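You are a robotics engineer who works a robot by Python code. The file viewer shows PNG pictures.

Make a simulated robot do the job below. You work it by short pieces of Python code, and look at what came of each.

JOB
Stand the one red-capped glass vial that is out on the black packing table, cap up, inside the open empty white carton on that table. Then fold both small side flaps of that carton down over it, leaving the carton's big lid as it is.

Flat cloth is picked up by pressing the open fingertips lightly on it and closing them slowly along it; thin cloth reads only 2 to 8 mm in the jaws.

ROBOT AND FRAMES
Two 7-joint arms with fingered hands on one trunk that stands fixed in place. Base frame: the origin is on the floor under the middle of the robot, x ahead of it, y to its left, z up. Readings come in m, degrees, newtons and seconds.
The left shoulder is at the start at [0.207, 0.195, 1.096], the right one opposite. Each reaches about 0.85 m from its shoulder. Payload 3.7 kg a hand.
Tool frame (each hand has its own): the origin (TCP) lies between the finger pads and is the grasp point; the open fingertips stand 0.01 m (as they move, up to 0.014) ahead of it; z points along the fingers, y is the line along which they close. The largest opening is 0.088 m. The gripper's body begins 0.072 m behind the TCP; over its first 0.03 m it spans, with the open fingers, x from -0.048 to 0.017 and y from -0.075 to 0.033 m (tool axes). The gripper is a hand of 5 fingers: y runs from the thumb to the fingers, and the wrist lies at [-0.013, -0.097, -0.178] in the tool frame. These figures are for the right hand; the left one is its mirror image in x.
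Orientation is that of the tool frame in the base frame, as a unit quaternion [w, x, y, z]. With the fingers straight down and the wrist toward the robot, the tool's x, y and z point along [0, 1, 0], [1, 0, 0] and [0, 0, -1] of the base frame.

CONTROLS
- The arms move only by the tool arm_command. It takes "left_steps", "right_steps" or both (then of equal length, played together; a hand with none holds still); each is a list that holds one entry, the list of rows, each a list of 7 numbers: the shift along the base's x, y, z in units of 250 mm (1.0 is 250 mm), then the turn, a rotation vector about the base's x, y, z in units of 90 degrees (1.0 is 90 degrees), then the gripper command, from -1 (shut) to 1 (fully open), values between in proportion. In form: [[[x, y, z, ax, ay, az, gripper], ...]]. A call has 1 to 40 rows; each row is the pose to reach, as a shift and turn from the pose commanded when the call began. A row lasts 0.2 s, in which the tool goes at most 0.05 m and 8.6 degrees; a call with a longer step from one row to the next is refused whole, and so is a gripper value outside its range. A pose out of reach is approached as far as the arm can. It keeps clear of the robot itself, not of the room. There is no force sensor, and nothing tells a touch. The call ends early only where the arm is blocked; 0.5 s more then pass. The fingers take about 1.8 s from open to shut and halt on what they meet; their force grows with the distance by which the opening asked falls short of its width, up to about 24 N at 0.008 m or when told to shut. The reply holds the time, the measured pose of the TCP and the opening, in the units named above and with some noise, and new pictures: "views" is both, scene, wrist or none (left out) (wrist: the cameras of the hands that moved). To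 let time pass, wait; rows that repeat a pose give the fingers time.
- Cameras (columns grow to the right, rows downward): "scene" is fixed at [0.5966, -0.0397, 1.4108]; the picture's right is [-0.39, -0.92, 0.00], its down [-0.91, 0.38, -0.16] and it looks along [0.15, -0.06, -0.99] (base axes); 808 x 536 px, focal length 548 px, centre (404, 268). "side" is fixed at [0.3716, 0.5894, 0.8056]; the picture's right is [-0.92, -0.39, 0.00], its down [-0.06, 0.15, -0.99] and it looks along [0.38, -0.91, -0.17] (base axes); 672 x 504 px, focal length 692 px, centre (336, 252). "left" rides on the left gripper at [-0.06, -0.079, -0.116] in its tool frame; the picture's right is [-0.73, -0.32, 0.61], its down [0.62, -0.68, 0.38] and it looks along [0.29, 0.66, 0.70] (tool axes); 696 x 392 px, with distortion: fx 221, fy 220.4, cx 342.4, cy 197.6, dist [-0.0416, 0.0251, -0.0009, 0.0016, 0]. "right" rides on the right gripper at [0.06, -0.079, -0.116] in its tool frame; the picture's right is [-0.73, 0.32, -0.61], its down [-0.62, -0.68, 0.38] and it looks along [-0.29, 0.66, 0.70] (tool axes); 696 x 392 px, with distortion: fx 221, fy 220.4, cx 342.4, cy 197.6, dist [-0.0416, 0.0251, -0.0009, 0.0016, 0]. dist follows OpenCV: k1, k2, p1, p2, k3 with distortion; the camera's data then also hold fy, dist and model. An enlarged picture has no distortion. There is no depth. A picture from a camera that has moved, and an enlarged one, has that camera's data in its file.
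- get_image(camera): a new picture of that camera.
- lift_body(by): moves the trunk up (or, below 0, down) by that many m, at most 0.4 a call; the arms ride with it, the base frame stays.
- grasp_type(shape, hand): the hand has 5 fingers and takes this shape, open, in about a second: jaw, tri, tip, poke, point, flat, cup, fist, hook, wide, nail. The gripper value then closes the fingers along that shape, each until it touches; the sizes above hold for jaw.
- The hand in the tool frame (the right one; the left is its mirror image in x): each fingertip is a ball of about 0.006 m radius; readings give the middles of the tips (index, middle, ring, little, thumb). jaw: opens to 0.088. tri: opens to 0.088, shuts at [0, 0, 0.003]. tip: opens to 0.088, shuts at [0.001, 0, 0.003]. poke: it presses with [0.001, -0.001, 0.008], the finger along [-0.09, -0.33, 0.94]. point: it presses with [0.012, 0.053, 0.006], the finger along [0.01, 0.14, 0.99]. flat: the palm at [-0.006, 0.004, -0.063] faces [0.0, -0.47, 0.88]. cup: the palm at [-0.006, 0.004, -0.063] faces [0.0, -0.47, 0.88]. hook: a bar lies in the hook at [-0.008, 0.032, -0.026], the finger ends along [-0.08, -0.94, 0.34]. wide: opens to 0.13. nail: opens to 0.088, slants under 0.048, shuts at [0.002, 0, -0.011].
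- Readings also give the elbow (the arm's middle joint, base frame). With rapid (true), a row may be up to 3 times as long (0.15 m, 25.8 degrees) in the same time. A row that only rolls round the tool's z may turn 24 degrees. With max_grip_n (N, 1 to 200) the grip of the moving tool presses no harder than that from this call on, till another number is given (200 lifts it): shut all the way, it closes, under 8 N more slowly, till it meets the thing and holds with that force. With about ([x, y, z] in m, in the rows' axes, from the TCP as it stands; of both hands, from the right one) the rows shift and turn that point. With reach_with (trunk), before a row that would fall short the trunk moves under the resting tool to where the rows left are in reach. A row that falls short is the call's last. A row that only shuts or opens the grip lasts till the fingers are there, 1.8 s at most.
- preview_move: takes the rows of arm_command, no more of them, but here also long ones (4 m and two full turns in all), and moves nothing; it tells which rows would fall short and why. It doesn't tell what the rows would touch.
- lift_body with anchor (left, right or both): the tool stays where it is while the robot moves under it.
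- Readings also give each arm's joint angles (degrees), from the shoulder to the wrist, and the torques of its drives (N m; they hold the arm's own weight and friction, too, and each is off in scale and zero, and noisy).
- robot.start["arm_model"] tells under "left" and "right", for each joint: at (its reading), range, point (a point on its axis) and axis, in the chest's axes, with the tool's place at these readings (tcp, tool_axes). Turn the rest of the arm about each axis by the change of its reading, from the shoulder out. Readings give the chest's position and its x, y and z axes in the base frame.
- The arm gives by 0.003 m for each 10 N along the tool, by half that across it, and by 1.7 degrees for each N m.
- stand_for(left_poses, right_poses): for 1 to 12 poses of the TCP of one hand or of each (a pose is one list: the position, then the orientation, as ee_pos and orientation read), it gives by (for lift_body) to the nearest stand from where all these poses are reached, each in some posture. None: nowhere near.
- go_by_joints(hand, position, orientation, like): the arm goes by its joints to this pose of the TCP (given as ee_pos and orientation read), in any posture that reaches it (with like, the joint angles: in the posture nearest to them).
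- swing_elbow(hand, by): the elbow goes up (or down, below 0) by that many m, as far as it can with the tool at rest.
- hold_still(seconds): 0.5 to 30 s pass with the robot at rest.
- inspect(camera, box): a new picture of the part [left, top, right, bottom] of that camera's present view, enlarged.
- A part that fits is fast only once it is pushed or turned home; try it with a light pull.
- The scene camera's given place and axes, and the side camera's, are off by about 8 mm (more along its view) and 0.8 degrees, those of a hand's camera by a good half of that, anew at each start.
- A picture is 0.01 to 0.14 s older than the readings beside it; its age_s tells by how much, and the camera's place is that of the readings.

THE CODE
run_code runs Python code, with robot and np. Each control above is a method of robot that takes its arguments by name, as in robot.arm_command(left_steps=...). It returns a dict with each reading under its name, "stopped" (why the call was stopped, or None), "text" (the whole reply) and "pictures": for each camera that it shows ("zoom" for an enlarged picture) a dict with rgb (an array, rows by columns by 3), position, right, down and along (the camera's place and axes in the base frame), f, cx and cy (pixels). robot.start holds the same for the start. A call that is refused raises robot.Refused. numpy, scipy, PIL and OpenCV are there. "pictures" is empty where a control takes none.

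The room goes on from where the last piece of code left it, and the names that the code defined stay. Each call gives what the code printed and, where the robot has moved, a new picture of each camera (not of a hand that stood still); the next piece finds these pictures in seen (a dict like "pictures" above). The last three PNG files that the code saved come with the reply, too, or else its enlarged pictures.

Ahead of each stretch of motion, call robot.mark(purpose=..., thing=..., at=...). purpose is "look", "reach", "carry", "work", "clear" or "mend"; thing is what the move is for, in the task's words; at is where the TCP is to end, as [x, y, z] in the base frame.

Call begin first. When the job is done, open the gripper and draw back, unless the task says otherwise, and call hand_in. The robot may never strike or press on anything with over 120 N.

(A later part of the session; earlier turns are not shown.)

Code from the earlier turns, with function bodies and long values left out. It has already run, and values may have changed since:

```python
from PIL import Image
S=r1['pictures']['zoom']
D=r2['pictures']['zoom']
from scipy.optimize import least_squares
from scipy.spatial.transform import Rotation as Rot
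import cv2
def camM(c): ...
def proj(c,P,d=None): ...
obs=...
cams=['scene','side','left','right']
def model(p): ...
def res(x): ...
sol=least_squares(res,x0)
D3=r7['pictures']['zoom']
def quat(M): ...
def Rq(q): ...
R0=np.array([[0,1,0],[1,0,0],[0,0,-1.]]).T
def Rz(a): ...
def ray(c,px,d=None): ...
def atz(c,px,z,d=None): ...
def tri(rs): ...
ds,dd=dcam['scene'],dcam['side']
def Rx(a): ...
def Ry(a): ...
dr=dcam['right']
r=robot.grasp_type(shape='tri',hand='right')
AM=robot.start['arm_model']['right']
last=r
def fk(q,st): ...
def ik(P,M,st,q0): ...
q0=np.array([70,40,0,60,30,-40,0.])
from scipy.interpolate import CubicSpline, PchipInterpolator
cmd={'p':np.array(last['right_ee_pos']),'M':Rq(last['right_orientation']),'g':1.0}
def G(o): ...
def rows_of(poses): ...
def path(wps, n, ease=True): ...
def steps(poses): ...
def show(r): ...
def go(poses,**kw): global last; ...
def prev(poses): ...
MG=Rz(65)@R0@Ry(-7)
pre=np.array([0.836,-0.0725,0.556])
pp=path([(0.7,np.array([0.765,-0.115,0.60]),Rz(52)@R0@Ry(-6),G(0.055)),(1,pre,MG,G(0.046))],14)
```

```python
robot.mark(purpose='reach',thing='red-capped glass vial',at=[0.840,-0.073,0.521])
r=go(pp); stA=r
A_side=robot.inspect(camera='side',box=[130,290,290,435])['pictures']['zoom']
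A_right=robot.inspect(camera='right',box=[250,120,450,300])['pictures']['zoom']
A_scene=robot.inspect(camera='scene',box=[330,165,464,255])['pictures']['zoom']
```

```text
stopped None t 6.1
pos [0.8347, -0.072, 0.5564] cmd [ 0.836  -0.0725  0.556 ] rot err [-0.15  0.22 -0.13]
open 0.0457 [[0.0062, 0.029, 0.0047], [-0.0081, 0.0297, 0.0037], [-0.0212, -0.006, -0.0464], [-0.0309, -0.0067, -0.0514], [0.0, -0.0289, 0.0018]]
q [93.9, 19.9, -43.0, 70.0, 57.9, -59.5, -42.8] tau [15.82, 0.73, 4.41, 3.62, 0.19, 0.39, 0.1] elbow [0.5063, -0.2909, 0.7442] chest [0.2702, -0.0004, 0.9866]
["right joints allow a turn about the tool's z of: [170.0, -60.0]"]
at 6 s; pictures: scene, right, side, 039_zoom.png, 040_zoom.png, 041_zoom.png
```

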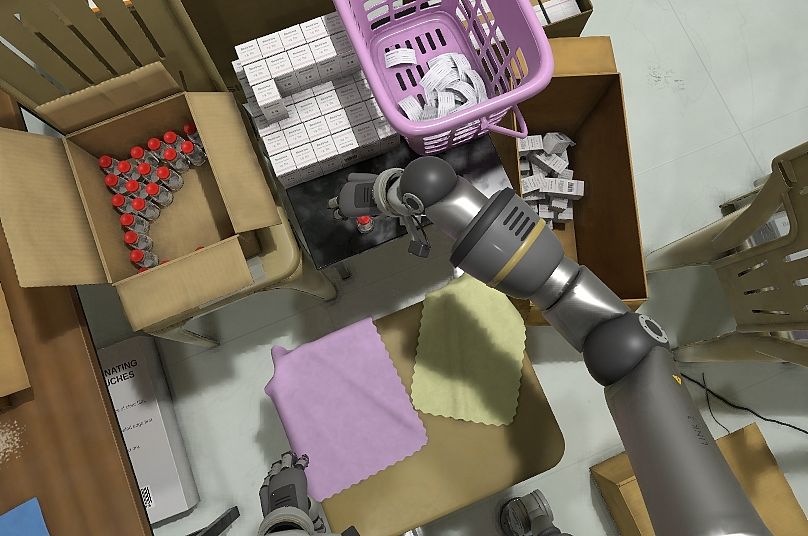

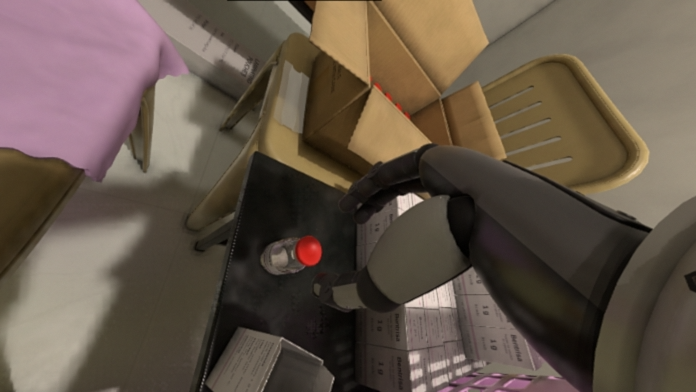

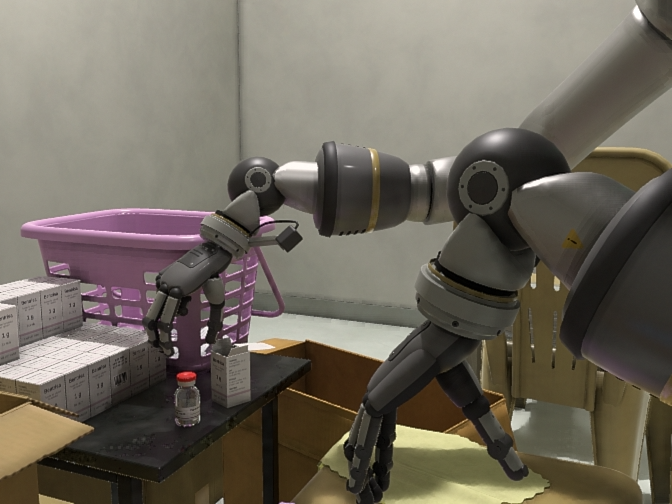

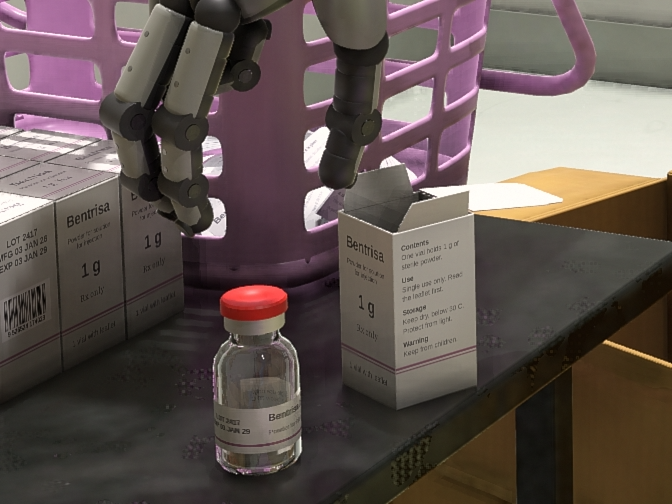

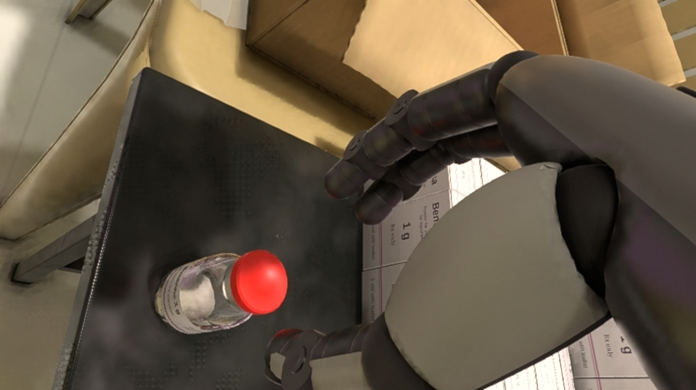

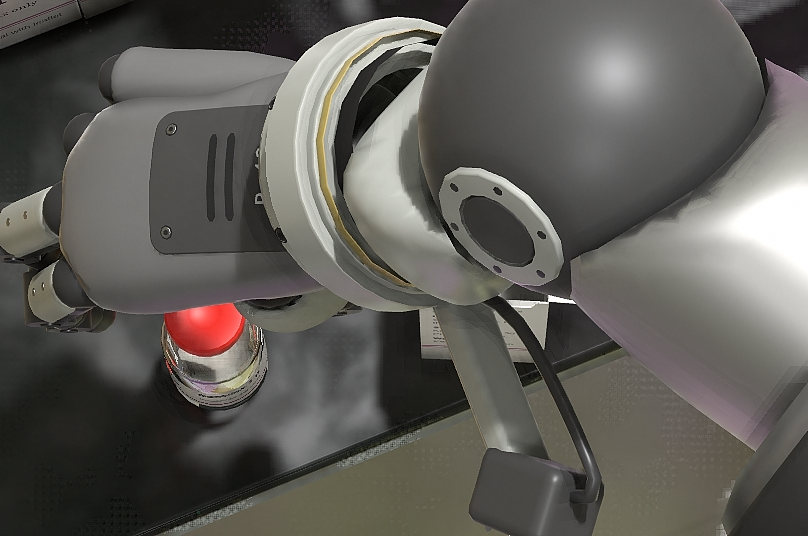

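```python
def tipsW(st): return np.array(st['right_ee_pos'])+np.array(st['right_fingertips'])@Rq(st['right_orientation']).T
def overlay(c,d,balls=(),pts=(),circles=(),lines=(),scale=1.5,name=None):
    im=cv2.resize(np.ascontiguousarray(c['rgb']),None,fx=scale,fy=scale,interpolation=cv2.INTER_CUBIC)
    S_=lambda p:(np.asarray(p)+0.5)*scale-0.5
    def poly(P,col,closed=True): cv2.polylines(im,[np.round(S_(P)*16).astype(np.int32)],closed,col,1,cv2.LINE_AA,4)
    th=np.linspace(0,2*np.pi,40)
    for b in balls:
        n=b-c['position'];n/=np.linalg.norm(n);e1=np.cross(n,[0,0,1]);e1/=np.linalg.norm(e1);e2=np.cross(n,e1)
        poly(proj(c,b+0.006*(np.outer(np.cos(th),e1)+np.outer(np.sin(th),e2)),d),(0,255,0))
    for p in pts: cv2.circle(im,tuple(np.round(S_(proj(c,p,d))).astype(int)),2,(0,255,255),-1)
    for p,rr in circles: poly(proj(c,p+rr*np.c_[np.cos(th),np.sin(th),0*th],d),(0,255,255))
    for l in lines: poly(proj(c,np.array(l),d),(255,255,0),False)
    if name: Image.fromarray(im).save(name)
    return im
def boxlines(o): return [[o[k] for k in 'ABCDA']]+[[o[k],o[k+'b']] for k in 'ABCD']
A_right2=robot.inspect(camera='right',box=[190,290,370,392])['pictures']['zoom']
A_side2=robot.inspect(camera='side',box=[140,315,252,399])['pictures']['zoom']
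A_right3=robot.inspect(camera='right',box=[240,185,440,315])['pictures']['zoom']
o=model(sol.x[:10]); T=tipsW(stA)[[0,1,4]]
for c,d,n in ((A_side2,dd,'a.png'),(A_right3,dr,'b.png'),(A_right2,dr,'c.png')):
    overlay(c,d,balls=T,circles=[(o['cap'],0.0115)],lines=boxlines(o),name=n)
```

```text
at 6 s; pictures: a.png, b.png, c.png
```

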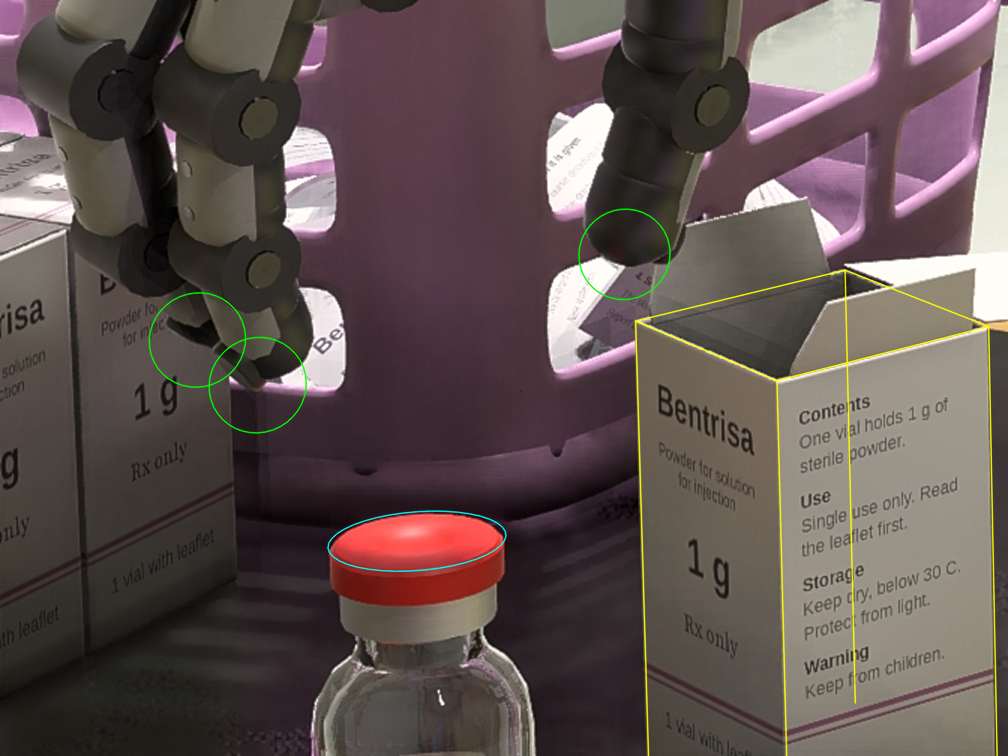

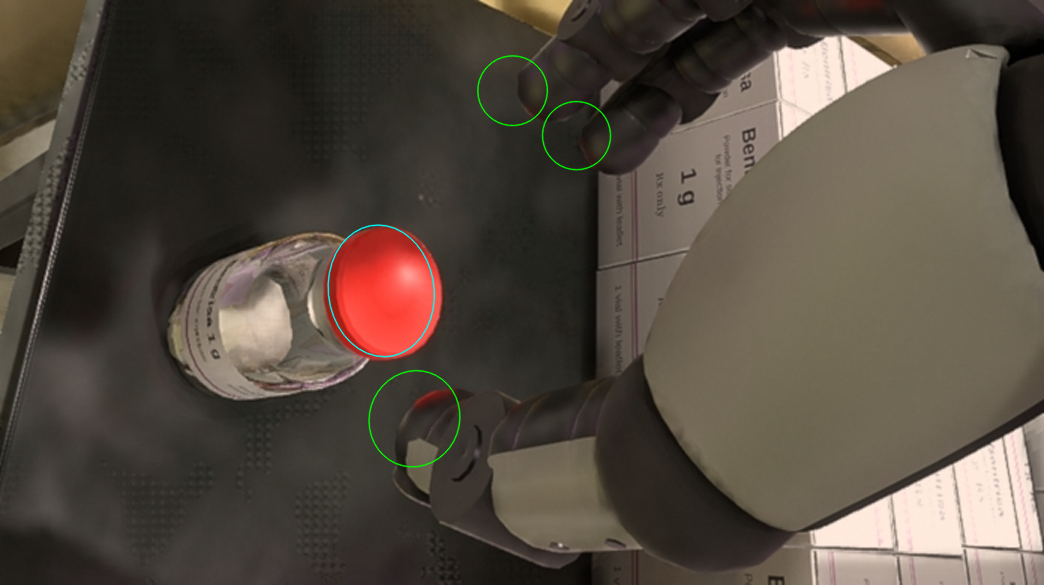

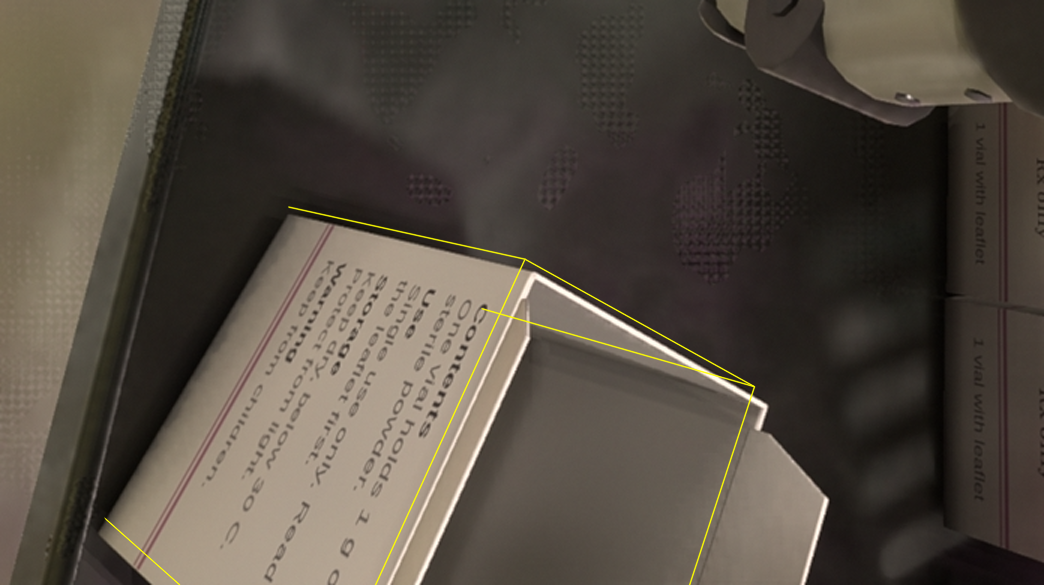

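```python
def un(p,s=1.5): return ((p[0]+0.5)/s-0.5,(p[1]+0.5)/s-0.5)
obs2=obs+[('right',A_right3,dict(cap=un((387,292)))),
 ('right',A_right2,dict(D=un((534,271)),A=un((768,404)),Db=un((289,213)),Cb=un((99,533)))),
 ('side',A_side2,dict(cap=un((417,543)),A=un((637,322)),D=un((778,380)),C=un((988,326)),B=un((845,270))))]
TA=tipsW(stA); st0=robot.start
TL=np.array(st0['left_ee_pos'])+np.array(st0['left_fingertips'])@Rq(st0['left_orientation']).T
TR=np.array(st0['right_ee_pos'])+np.array(st0['right_fingertips'])@Rq(st0['right_orientation']).T
known=[('side',A_side2,TA[4],un((628,223)),5),('side',A_side2,TA[0],un((268,335)),6),
('right',A_right3,TA[0],un((552,88)),4),('right',A_right3,TA[1],un((616,140)),4),('right',A_right3,TA[4],un((440,435)),6),
('side',D3,TL[4],(421,405),4),('side',D3,TL[0],(117,394),4),('side',D3,TL[1],(95,400),4),('side',D3,TR[4],(607,308),2.5)]
def res2(x,obs_,known_):
    o=model(x[:10]); r=[]
    dc=lambda n:x[10+6*cams.index(n):16+6*cams.index(n)]
    for n,c,P,px,s in known_: r+=list((proj(c,P,dc(n))-px)/s)
    for n,c,pts in obs_:
        for k,px in pts.items(): r+=list((proj(c,o[k],dc(n))-px)/1.5)
    for i,n in enumerate(cams):
        d=x[10+6*i:16+6*i]; s=1 if i<2 else .55
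        r+=list(d[:3]/(np.array([.005,.005,.008])*s))+list(d[3:]/(np.radians(.5)*s))
    return np.array(r)
for kn in ([],known):
    s2=least_squares(res2,sol.x,args=(obs2,kn)); print(s2.x[:10],np.degrees(s2.x[2]),s2.cost); print(s2.x[10:].reshape(4,6)); print(s2.fun.round(1))
    print(np.sqrt(np.diag(np.linalg.inv(s2.jac.T@s2.jac)))[:10])
```

```text
[ 0.8248 -0.1522 -0.4375  0.0356  0.0358  0.4654  0.0666  0.8372 -0.073   0.5239] -25.06834015348691 18.5968117018563
[[ 0.005   0.0009  0.0097 -0.0078  0.0008 -0.003 ]
 [-0.0001 -0.0006  0.0059 -0.0003 -0.0059  0.0013]
 [-0.0033  0.0026 -0.0024  0.0035  0.0019  0.0008]
 [ 0.0005 -0.0011  0.0043 -0.0001 -0.0056  0.0015]]
[ 0.3 -0.7  0.2 -0.2  0.   0.9  0.2  0.3 -0.4 -0.6 -1.1 -0.3  0.8  0.6  0.2 -0.6 -0.1  1.1 -0.2  0.8 -0.1 -1.1 -0.2 -0.1  0.   0.6  1.2 -0.4  0.1  0.8 -0.1
 -0.1  0.2 -0.8  0.5 -0.4 -1.   0.2  0.2  1.6  0.5 -0.5 -0.7  0.5 -1.  -0.7  0.9  0.4 -0.1 -0.1 -0.7 -0.2  0.1  1.1  0.3 -0.7  0.8 -0.1  1.  -0.4 -0.6 -0.1
 -0.5 -0.6 -0.1  0.8  0.5  0.3  0.2 -0.2 -0.5 -0.7 -0.6 -0.2  0.1  0.2  0.1  0.1  1.   0.2  1.2 -0.9  0.1 -0.3 -0.  -0.1  0.7 -0.  -0.7  0.1 -1.2  1.  -0.5
  0.7  0.4  0.2  0.2 -0.4  1.  -0.  -1.2  0.3]
[0.002  0.0014 0.0047 0.0003 0.0003 0.0033 0.0005 0.002  0.0013 0.003 ]
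[ 0.8271 -0.1512 -0.4352  0.0358  0.036   0.4564  0.067   0.8394 -0.0716  0.5154] -24.9334066214854 27.40852843756235
[[ 0.0042  0.0011  0.013  -0.0076  0.0017 -0.0013]
 [-0.      0.0025  0.0036  0.0046 -0.0035  0.0033]
 [-0.0023  0.0046  0.0012  0.0073  0.0017 -0.0013]
 [-0.0035  0.0009  0.0111 -0.0016 -0.0041  0.0024]]
[ 0.1 -0.8 -0.6  1.1 -1.3  0.5 -1.  -0.3  1.1  0.2  0.3 -0.7 -0.4 -0.   0.2  0.4 -0.4  0.4  0.2 -0.6  0.1 -0.2 -0.   0.8  0.1  0.3 -0.3 -0.6 -1.1 -0.4  1.
  0.5  0.2 -0.7 -0.   0.8 -0.2  0.9 -0.1 -0.9 -0.3  0.1 -0.1  0.6  1.2 -0.6  0.1  0.9 -0.1 -0.   0.1 -0.7  0.5 -0.3 -0.9  0.3  0.3  1.5  0.4 -0.6 -0.5  0.4
 -0.9 -0.8  1.1  0.5 -0.1 -0.1 -0.7 -0.2  0.1  1.3  0.3 -0.4  0.6 -0.4  1.2 -0.4 -0.7 -0.  -0.6 -0.6 -0.1  0.8  0.6  0.3  0.3 -0.1 -0.4 -0.9 -0.6  0.2  0.2
  0.3  0.2 -0.3  0.8  0.2  1.6 -0.9  0.2 -0.2 -0.   0.5  0.4  0.5 -0.4  0.4 -0.8  1.7  0.3  1.5  0.4 -0.3 -1.3  0.3  2.5 -0.3 -0.8  0.5]
[0.0007 0.0006 0.0039 0.0002 0.0003 0.0009 0.0003 0.0007 0.0006 0.0007]
at 6 s; pictures: none, as the robot has not moved
```

```python
W_side=robot.inspect(camera='side',box=[200,140,312,224])['pictures']['zoom']
W_sideL=robot.inspect(camera='side',box=[420,110,620,260])['pictures']['zoom']
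W_scene=robot.inspect(camera='scene',box=[360,135,494,225])['pictures']['zoom']
WR=np.array(stA['right_ee_pos'])+Rq(stA['right_orientation'])@np.array([-0.0125,-0.097,-0.178])
WL=np.array(stA['left_ee_pos'])+Rq(stA['left_orientation'])@np.array([0.0125,-0.097,-0.178])
print(WR,WL,fk(stA['right_joint angles'],stA)[2][5],fk(stA['right_joint angles'],stA)[0])
s2a=least_squares(res2,sol.x,args=(obs2,[]))
for s in (s2a,s2):
    x=s.x
    print(proj(W_side,WR,x[16:22]),proj(W_sideL,WL,x[16:22]),proj(W_scene,WR,x[10:16]))
```

```text
[ 0.7858 -0.1554  0.735 ] [0.4387 0.1625 0.7677] [ 0.7866 -0.1563  0.7333] [ 0.8355 -0.0729  0.5549]
[333.0646 318.9412] [286.6833 297.6436] [403.4572 305.0705]
[344.7672 282.9343] [289.601  270.7183] [411.832  301.3989]
at 6 s; pictures: 046_zoom.png, 047_zoom.png, 048_zoom.png
```

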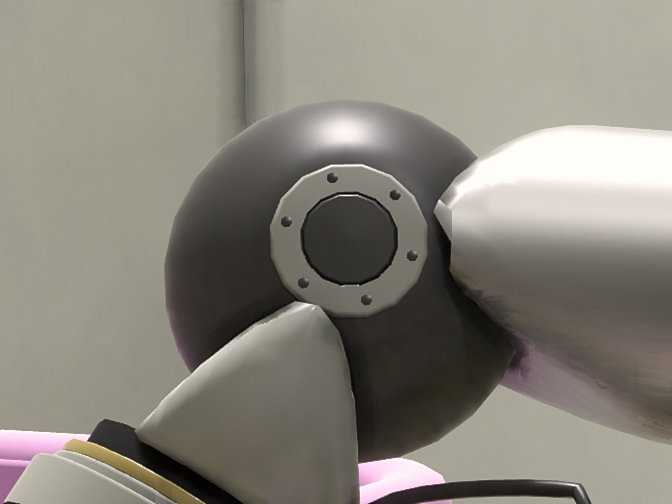

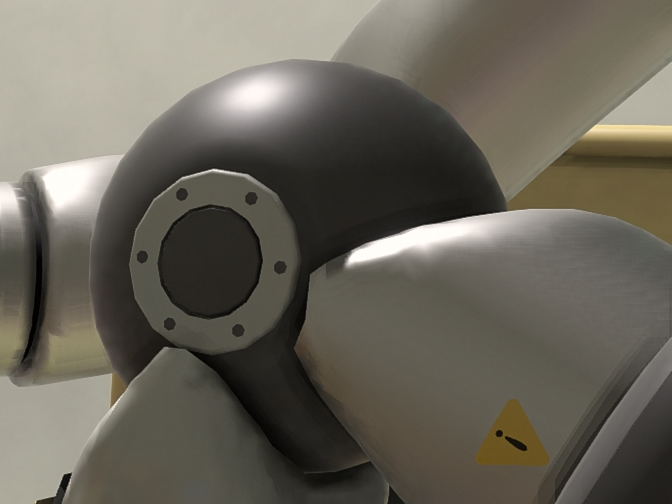

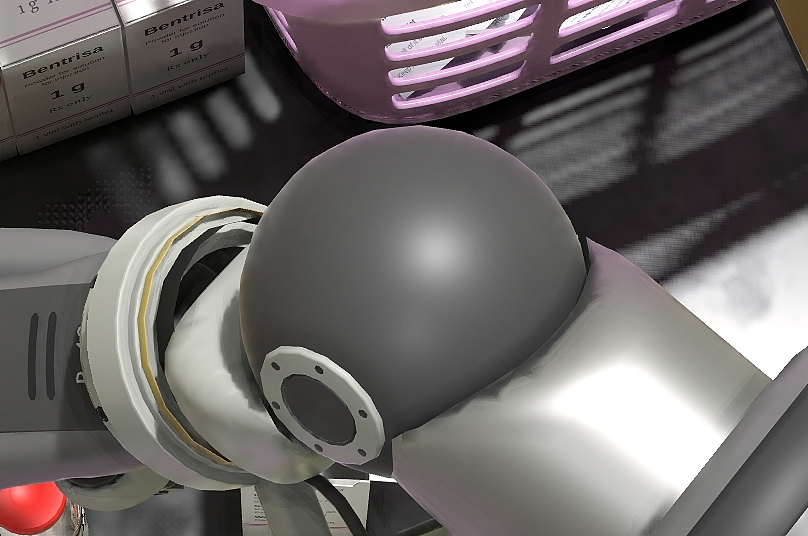

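```python
known+= [('side',W_side,WR,(345,280),4),('side',W_sideL,WL,(302,273),6),('scene',W_scene,WR,(413.5,301),4)]
s3=least_squares(res2,s2.x,args=(obs2,known)); print(s3.x[:10],np.degrees(s3.x[2]),s3.cost); print(s3.x[10:].reshape(4,6)); print(s3.fun[:24].round(1))
print(np.sqrt(np.diag(np.linalg.inv(s3.jac.T@s3.jac)))[:10])
ds,dd,dl,dr=s3.x[10:].reshape(4,6)
o=model(s3.x[:10])
for c,d,n in ((A_side2,dd,'a.png'),(A_right3,dr,'b.png'),(S,ds,'c.png')):
    overlay(c,d,balls=T if c is not S else (),circles=[(o['cap'],0.0115),(o['cap']-[0,0,0.005],0.0115),(np.r_[o['cap'][:2],s3.x[5]+0.003],0.015)],lines=boxlines(o),name=n)
print('flap far',tri([ray(S,(386,125),ds),ray(D,(260,70),dd)]),tri([ray(S,(477,128),ds),ray(D,(335,55),dd)]))
print('flap near',tri([ray(S,(378,275),ds),ray(D,(343,108),dd)]),tri([ray(S,(474,277),ds),ray(D,(420,91),dd)]))
```

```text
[ 0.827  -0.1511 -0.4354  0.0358  0.0359  0.4565  0.067   0.8393 -0.0716  0.5155] -24.946116009418994 28.897615766513553
[[ 0.0036  0.001   0.0139 -0.0075  0.0011 -0.0015]
 [-0.0009  0.0019  0.005   0.0056 -0.0042  0.0034]
 [-0.0022  0.0046  0.0014  0.0072  0.0017 -0.0014]
 [-0.0035  0.0009  0.0111 -0.0016 -0.0039  0.0023]]
[ 0.  -0.8 -0.7  1.2 -1.2  0.5 -0.9 -0.4  1.2  0.2  0.9 -0.6 -0.1 -0.   0.6  0.5  0.1  0.1 -0.   0.3 -1.2 -0.3 -0.2 -0. ]
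[0.0006 0.0006 0.0038 0.0002 0.0002 0.0008 0.0003 0.0006 0.0005 0.0007]
flap far (array([ 0.8499, -0.1485,  0.5355]), [np.float64(0.00016443430415120702), np.float64(0.00016443430415139735)]) (array([ 0.8396, -0.1714,  0.5348]), [np.float64(8.675925347596942e-06), np.float64(8.675925347575053e-06)])
flap near (array([ 0.8119, -0.1302,  0.5347]), [np.float64(0.00017050887299904885), np.float64(0.00017050887299913776)]) (array([ 0.8016, -0.1541,  0.5338]), [np.float64(0.000264220432120488), np.float64(0.00026422043212053815)])
at 6 s; pictures: a.png, b.png, c.png
```

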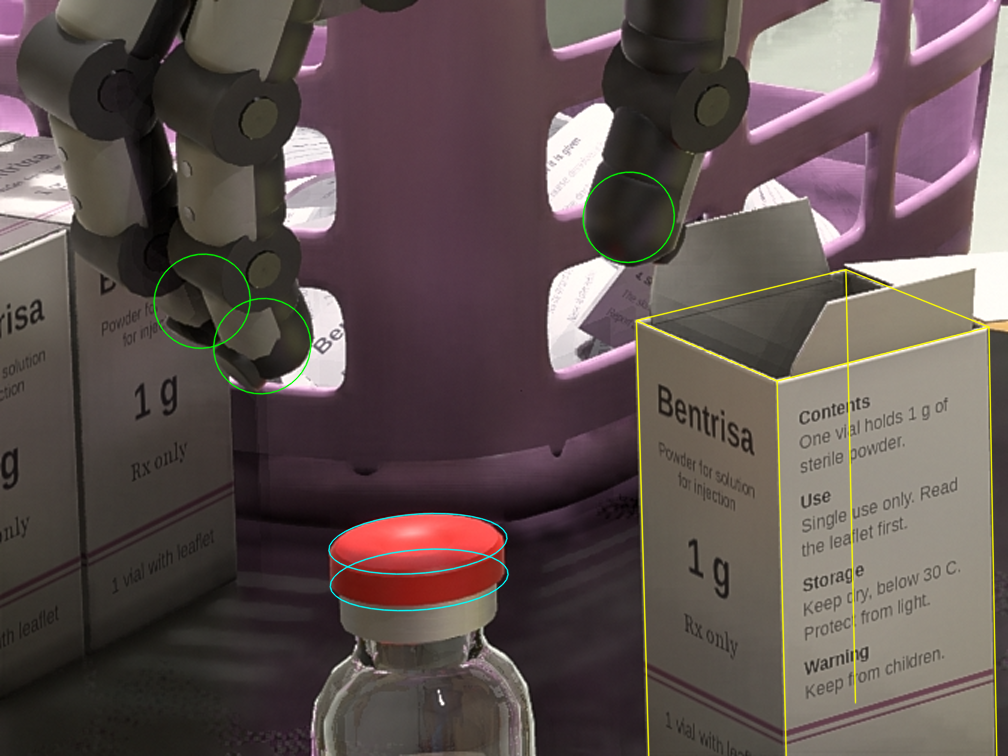

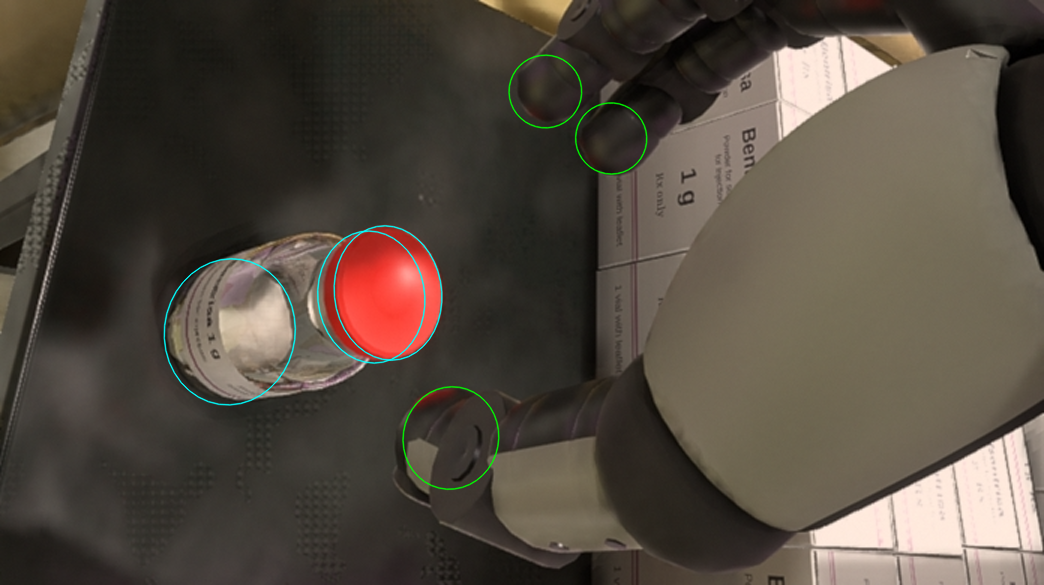

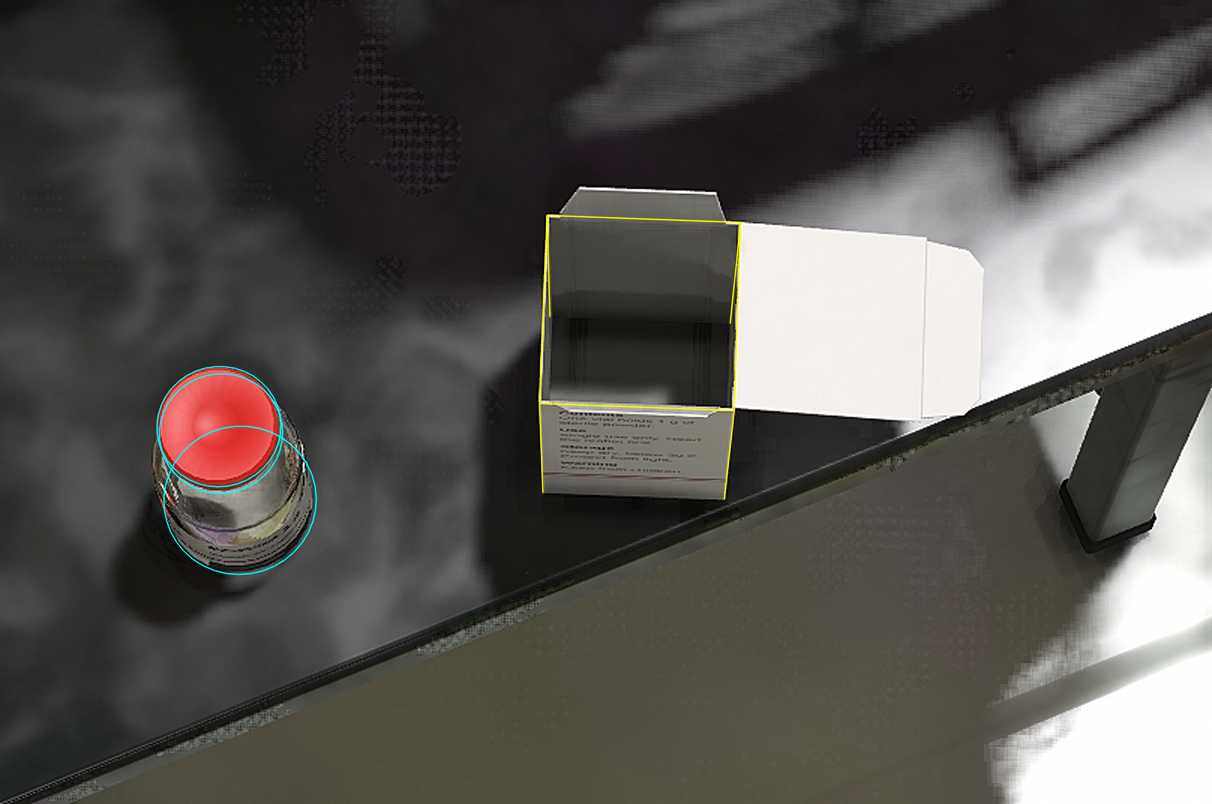

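```python
MG=Rz(65)@R0@Ry(-4)@Rx(-2.5)
off=np.array(stA['right_ee_pos'])-cmd['p']; print(off)
grip_pt=np.array([o['cap'][0],o['cap'][1],0.5124])
pg=grip_pt-MG@np.array([-0.0007,0.0007,0.0034]); print(pg)
robot.mark(purpose='reach',thing='red-capped glass vial',at=[float(v) for v in pg])
pp=path([(0.5,pg-off+[-0.0005,0,0.018],MG,G(0.042)),(1,pg-off,MG,G(0.036))],5); print(steps(pp))
r=go(pp); stB=r
def look(st,side_box=[140,330,252,414],right_box=[255,185,455,315],circles=(),lines=(),pts=()):
    a=robot.inspect(camera='side',box=side_box)['pictures']['zoom'];b=robot.inspect(camera='right',box=right_box)['pictures']['zoom']
    T=tipsW(st)[[0,1,4]];print('tips',T)
    overlay(a,dd,balls=T,circles=circles,lines=lines,pts=pts,name='a.png');overlay(b,dr,balls=T,circles=circles,lines=lines,pts=pts,name='b.png')
    return a,b
B_side,B_right=look(stB,circles=[(o['cap'],0.0113)])
```

```text
[-0.0013  0.0005  0.0004]
[ 0.8381 -0.072   0.5157]
(np.float64(0.010212201407095067), np.float64(1.8486687679100942))
stopped None t 7.6
pos [0.8386, -0.0719, 0.515] cmd [ 0.8394 -0.0725  0.5153] rot err [-0.07 -0.   -0.41]
open 0.0362 [[0.0066, 0.0237, 0.0026], [-0.0081, 0.0241, 0.0032], [-0.0212, -0.006, -0.0464], [-0.0308, -0.0069, -0.0509], [-0.0001, -0.0246, 0.0024]]
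q [93.0, 16.7, -41.2, 59.5, 63.7, -55.0, -52.5] tau [16.94, -0.25, 3.66, 3.51, 0.28, 0.38, -0.02] elbow [0.5085, -0.2725, 0.7394] chest [0.27, -0.0004, 0.9867]
["right joints allow a turn about the tool's z of: [160.0, -40.0]"]
tips [[ 0.843  -0.0476  0.5129]
 [ 0.8564 -0.0536  0.5134]
 [ 0.8284 -0.0942  0.5116]]
at 8 s; pictures: scene, right, side, a.png, b.png
```

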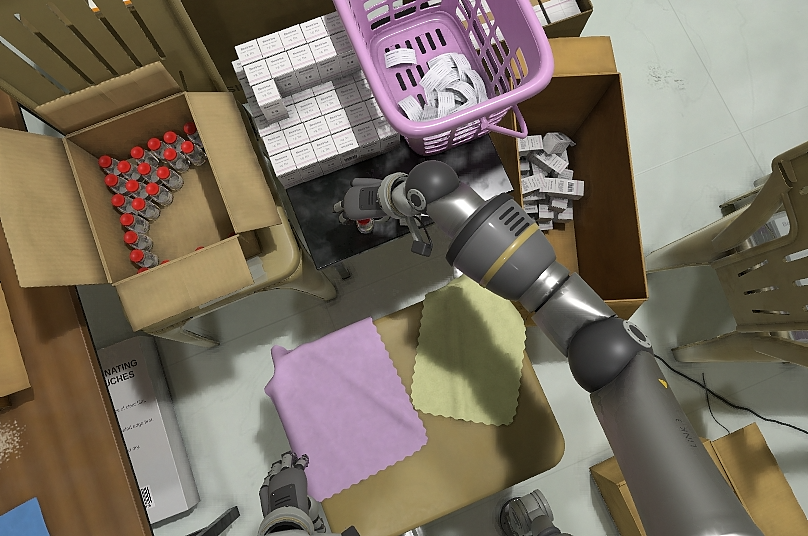

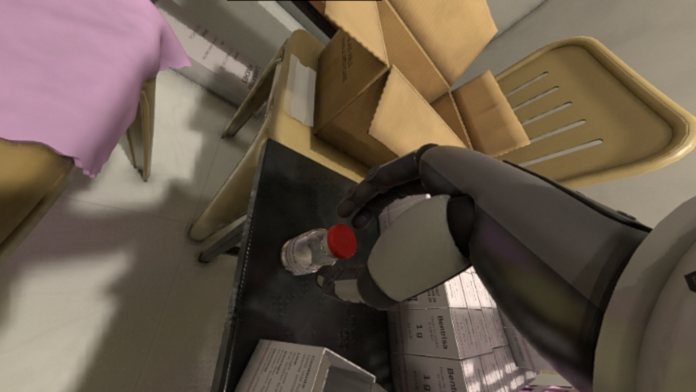

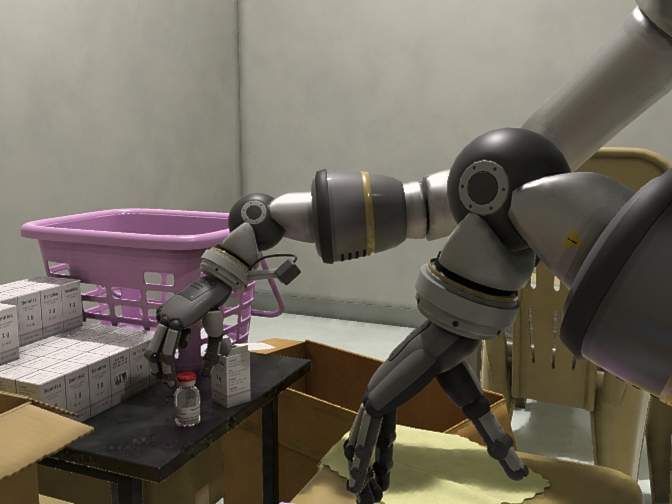

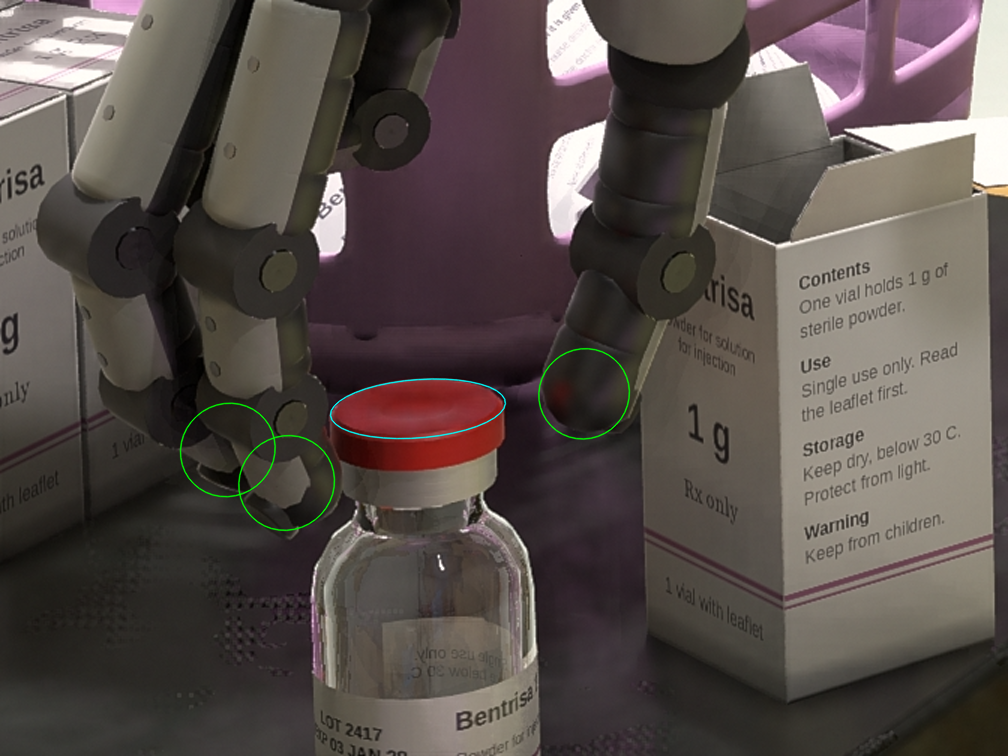

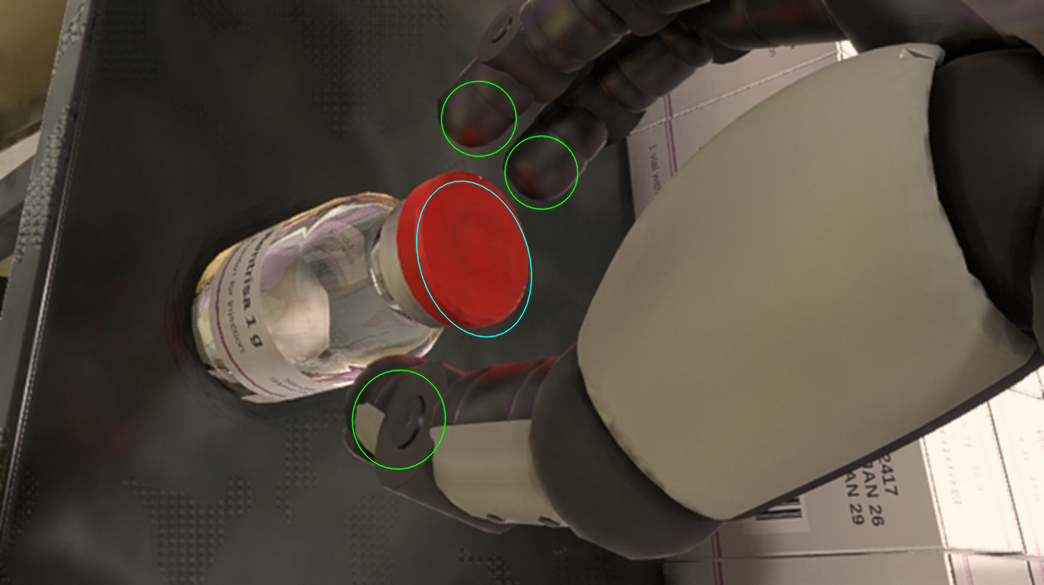

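```python
r=go([(cmd['p'],cmd['M'],-1.0)],max_grip_n=8); stC=r
C_side,C_right=look(stC,circles=[(o['cap'],0.0113)])
```

```text
stopped None t 9.3
pos [0.8388, -0.072, 0.5151] cmd [ 0.8394 -0.0725  0.5153] rot err [-0.22 -0.09 -0.19]
open 0.0185 [[0.0063, 0.014, 0.0034], [-0.0068, 0.0141, 0.0027], [-0.0213, -0.0059, -0.0496], [-0.0295, -0.0067, -0.0553], [0.0001, -0.0134, 0.0025]]
q [93.0, 16.7, -41.2, 59.5, 63.6, -55.0, -52.5] tau [16.45, 0.02, 3.78, 3.61, 0.31, 0.32, 0.04] elbow [0.5085, -0.2725, 0.7394] chest [0.2701, -0.0004, 0.9867]
["right joints allow a turn about the tool's z of: [160.0, -40.0]"]
tips [[ 0.8393 -0.0566  0.5118]
 [ 0.8511 -0.0621  0.5135]
 [ 0.8333 -0.0841  0.5121]]
at 9 s; pictures: scene, right, side, a.png, b.png
```

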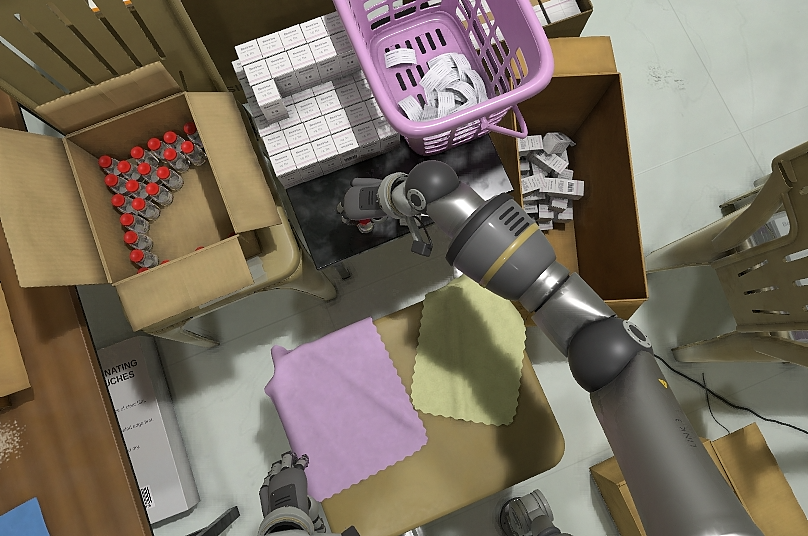

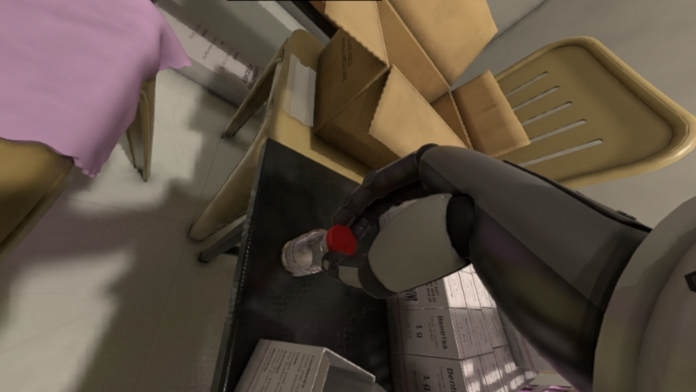

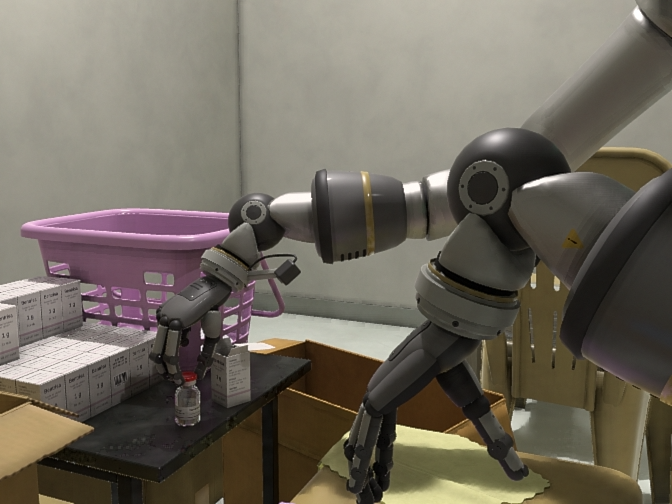

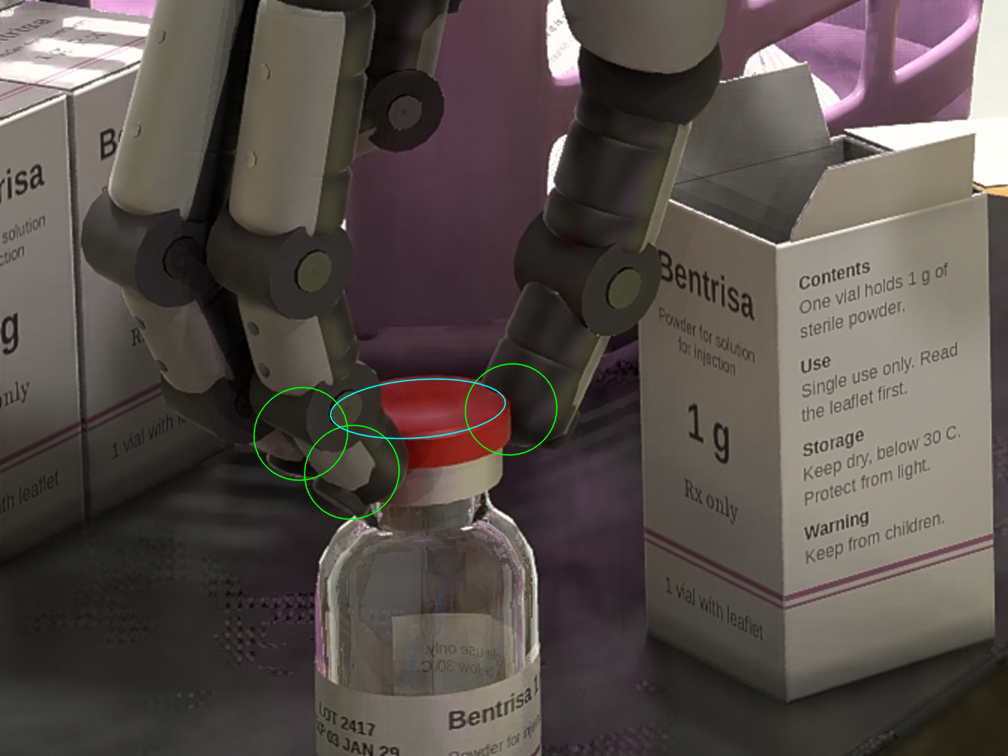

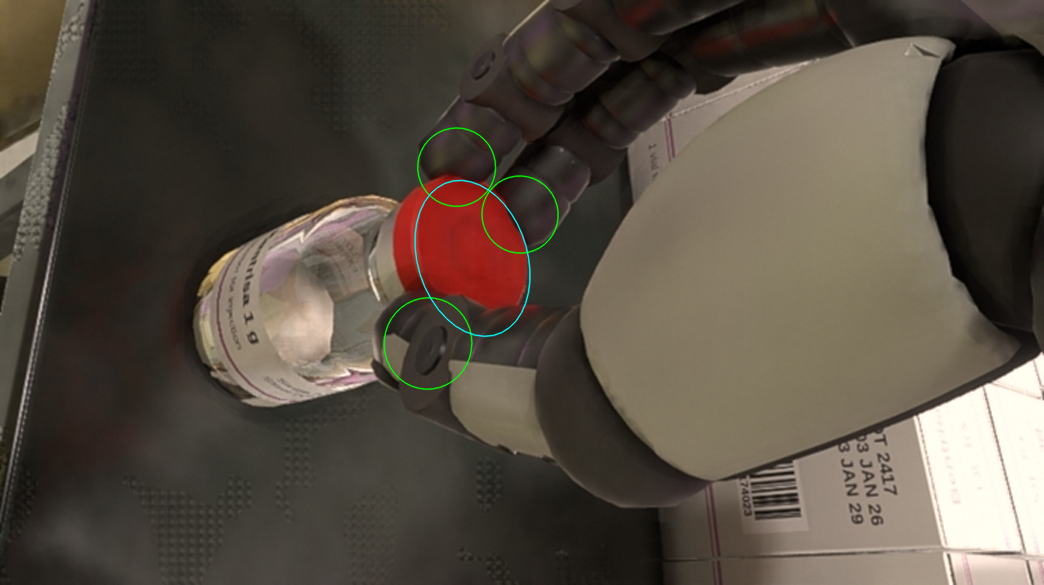

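```python
cc=np.array([s3.x[0],s3.x[1],0]); z0=s3.x[5]; zr=z0+s3.x[6]
yaw=s3.x[2]; U=np.array([np.cos(yaw),np.sin(yaw),0]); V=np.array([-np.sin(yaw),np.cos(yaw),0]); Z=np.array([0,0,1.])
p0=cmd['p'].copy(); dxy=np.array([-0.0117,-0.0791,0])
robot.mark(purpose='carry',thing='red-capped glass vial into the white carton',at=[0.8265,-0.1512,0.533])
pp=path([(0.2,p0+Z*0.025,MG,-1),(0.45,p0+Z*0.075+dxy*0.12,MG,-1),(0.65,p0+Z*0.092+dxy*0.5,MG,-1),(0.87,p0+Z*0.090+dxy*0.96,MG,-1),(1,p0+Z*0.083+dxy,MG,-1)],13); print(steps(pp))
r=go(pp); stD=r
vb=cc+Z*(z0+0.083)
D_side,D_right=look(stD,side_box=[160,262,304,370],right_box=[220,185,420,315],circles=[(vb+Z*0.059,0.0113),(vb+Z*0.003,0.0147),(vb+Z*0.035,0.0147)],lines=boxlines(o))
D_scene=robot.inspect(camera='scene',box=[345,160,479,250])['pictures']['zoom']
overlay(D_scene,ds,circles=[(vb+Z*0.059,0.0113),(vb+Z*0.003,0.0147)],lines=boxlines(o),name='c.png');
```

```text
(np.float64(0.021025505997367543), np.float64(5.280854054738384e-16))
stopped None t 12.2
pos [0.8277, -0.1513, 0.5996] cmd [ 0.8277 -0.1516  0.5983] rot err [-0.07 -0.   -0.41]
open 0.0183 [[0.0063, 0.014, 0.0034], [-0.0068, 0.0141, 0.0027], [-0.021, -0.0056, -0.0549], [-0.0308, -0.005, -0.0589], [0.0005, -0.0151, 0.0023]]
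q [92.4, 29.4, -35.5, 75.9, 68.2, -66.1, -48.0] tau [15.71, 2.41, 5.11, 3.47, 0.32, 0.39, 0.02] elbow [0.4895, -0.3413, 0.7554] chest [0.2701, -0.0004, 0.9867]
["right joints allow a turn about the tool's z of: [210.0, -70.0]"]
tips [[ 0.8283 -0.1359  0.5964]
 [ 0.8401 -0.1414  0.598 ]
 [ 0.821  -0.1647  0.5966]]
at 12 s; pictures: scene, right, side, a.png, b.png, c.png
```

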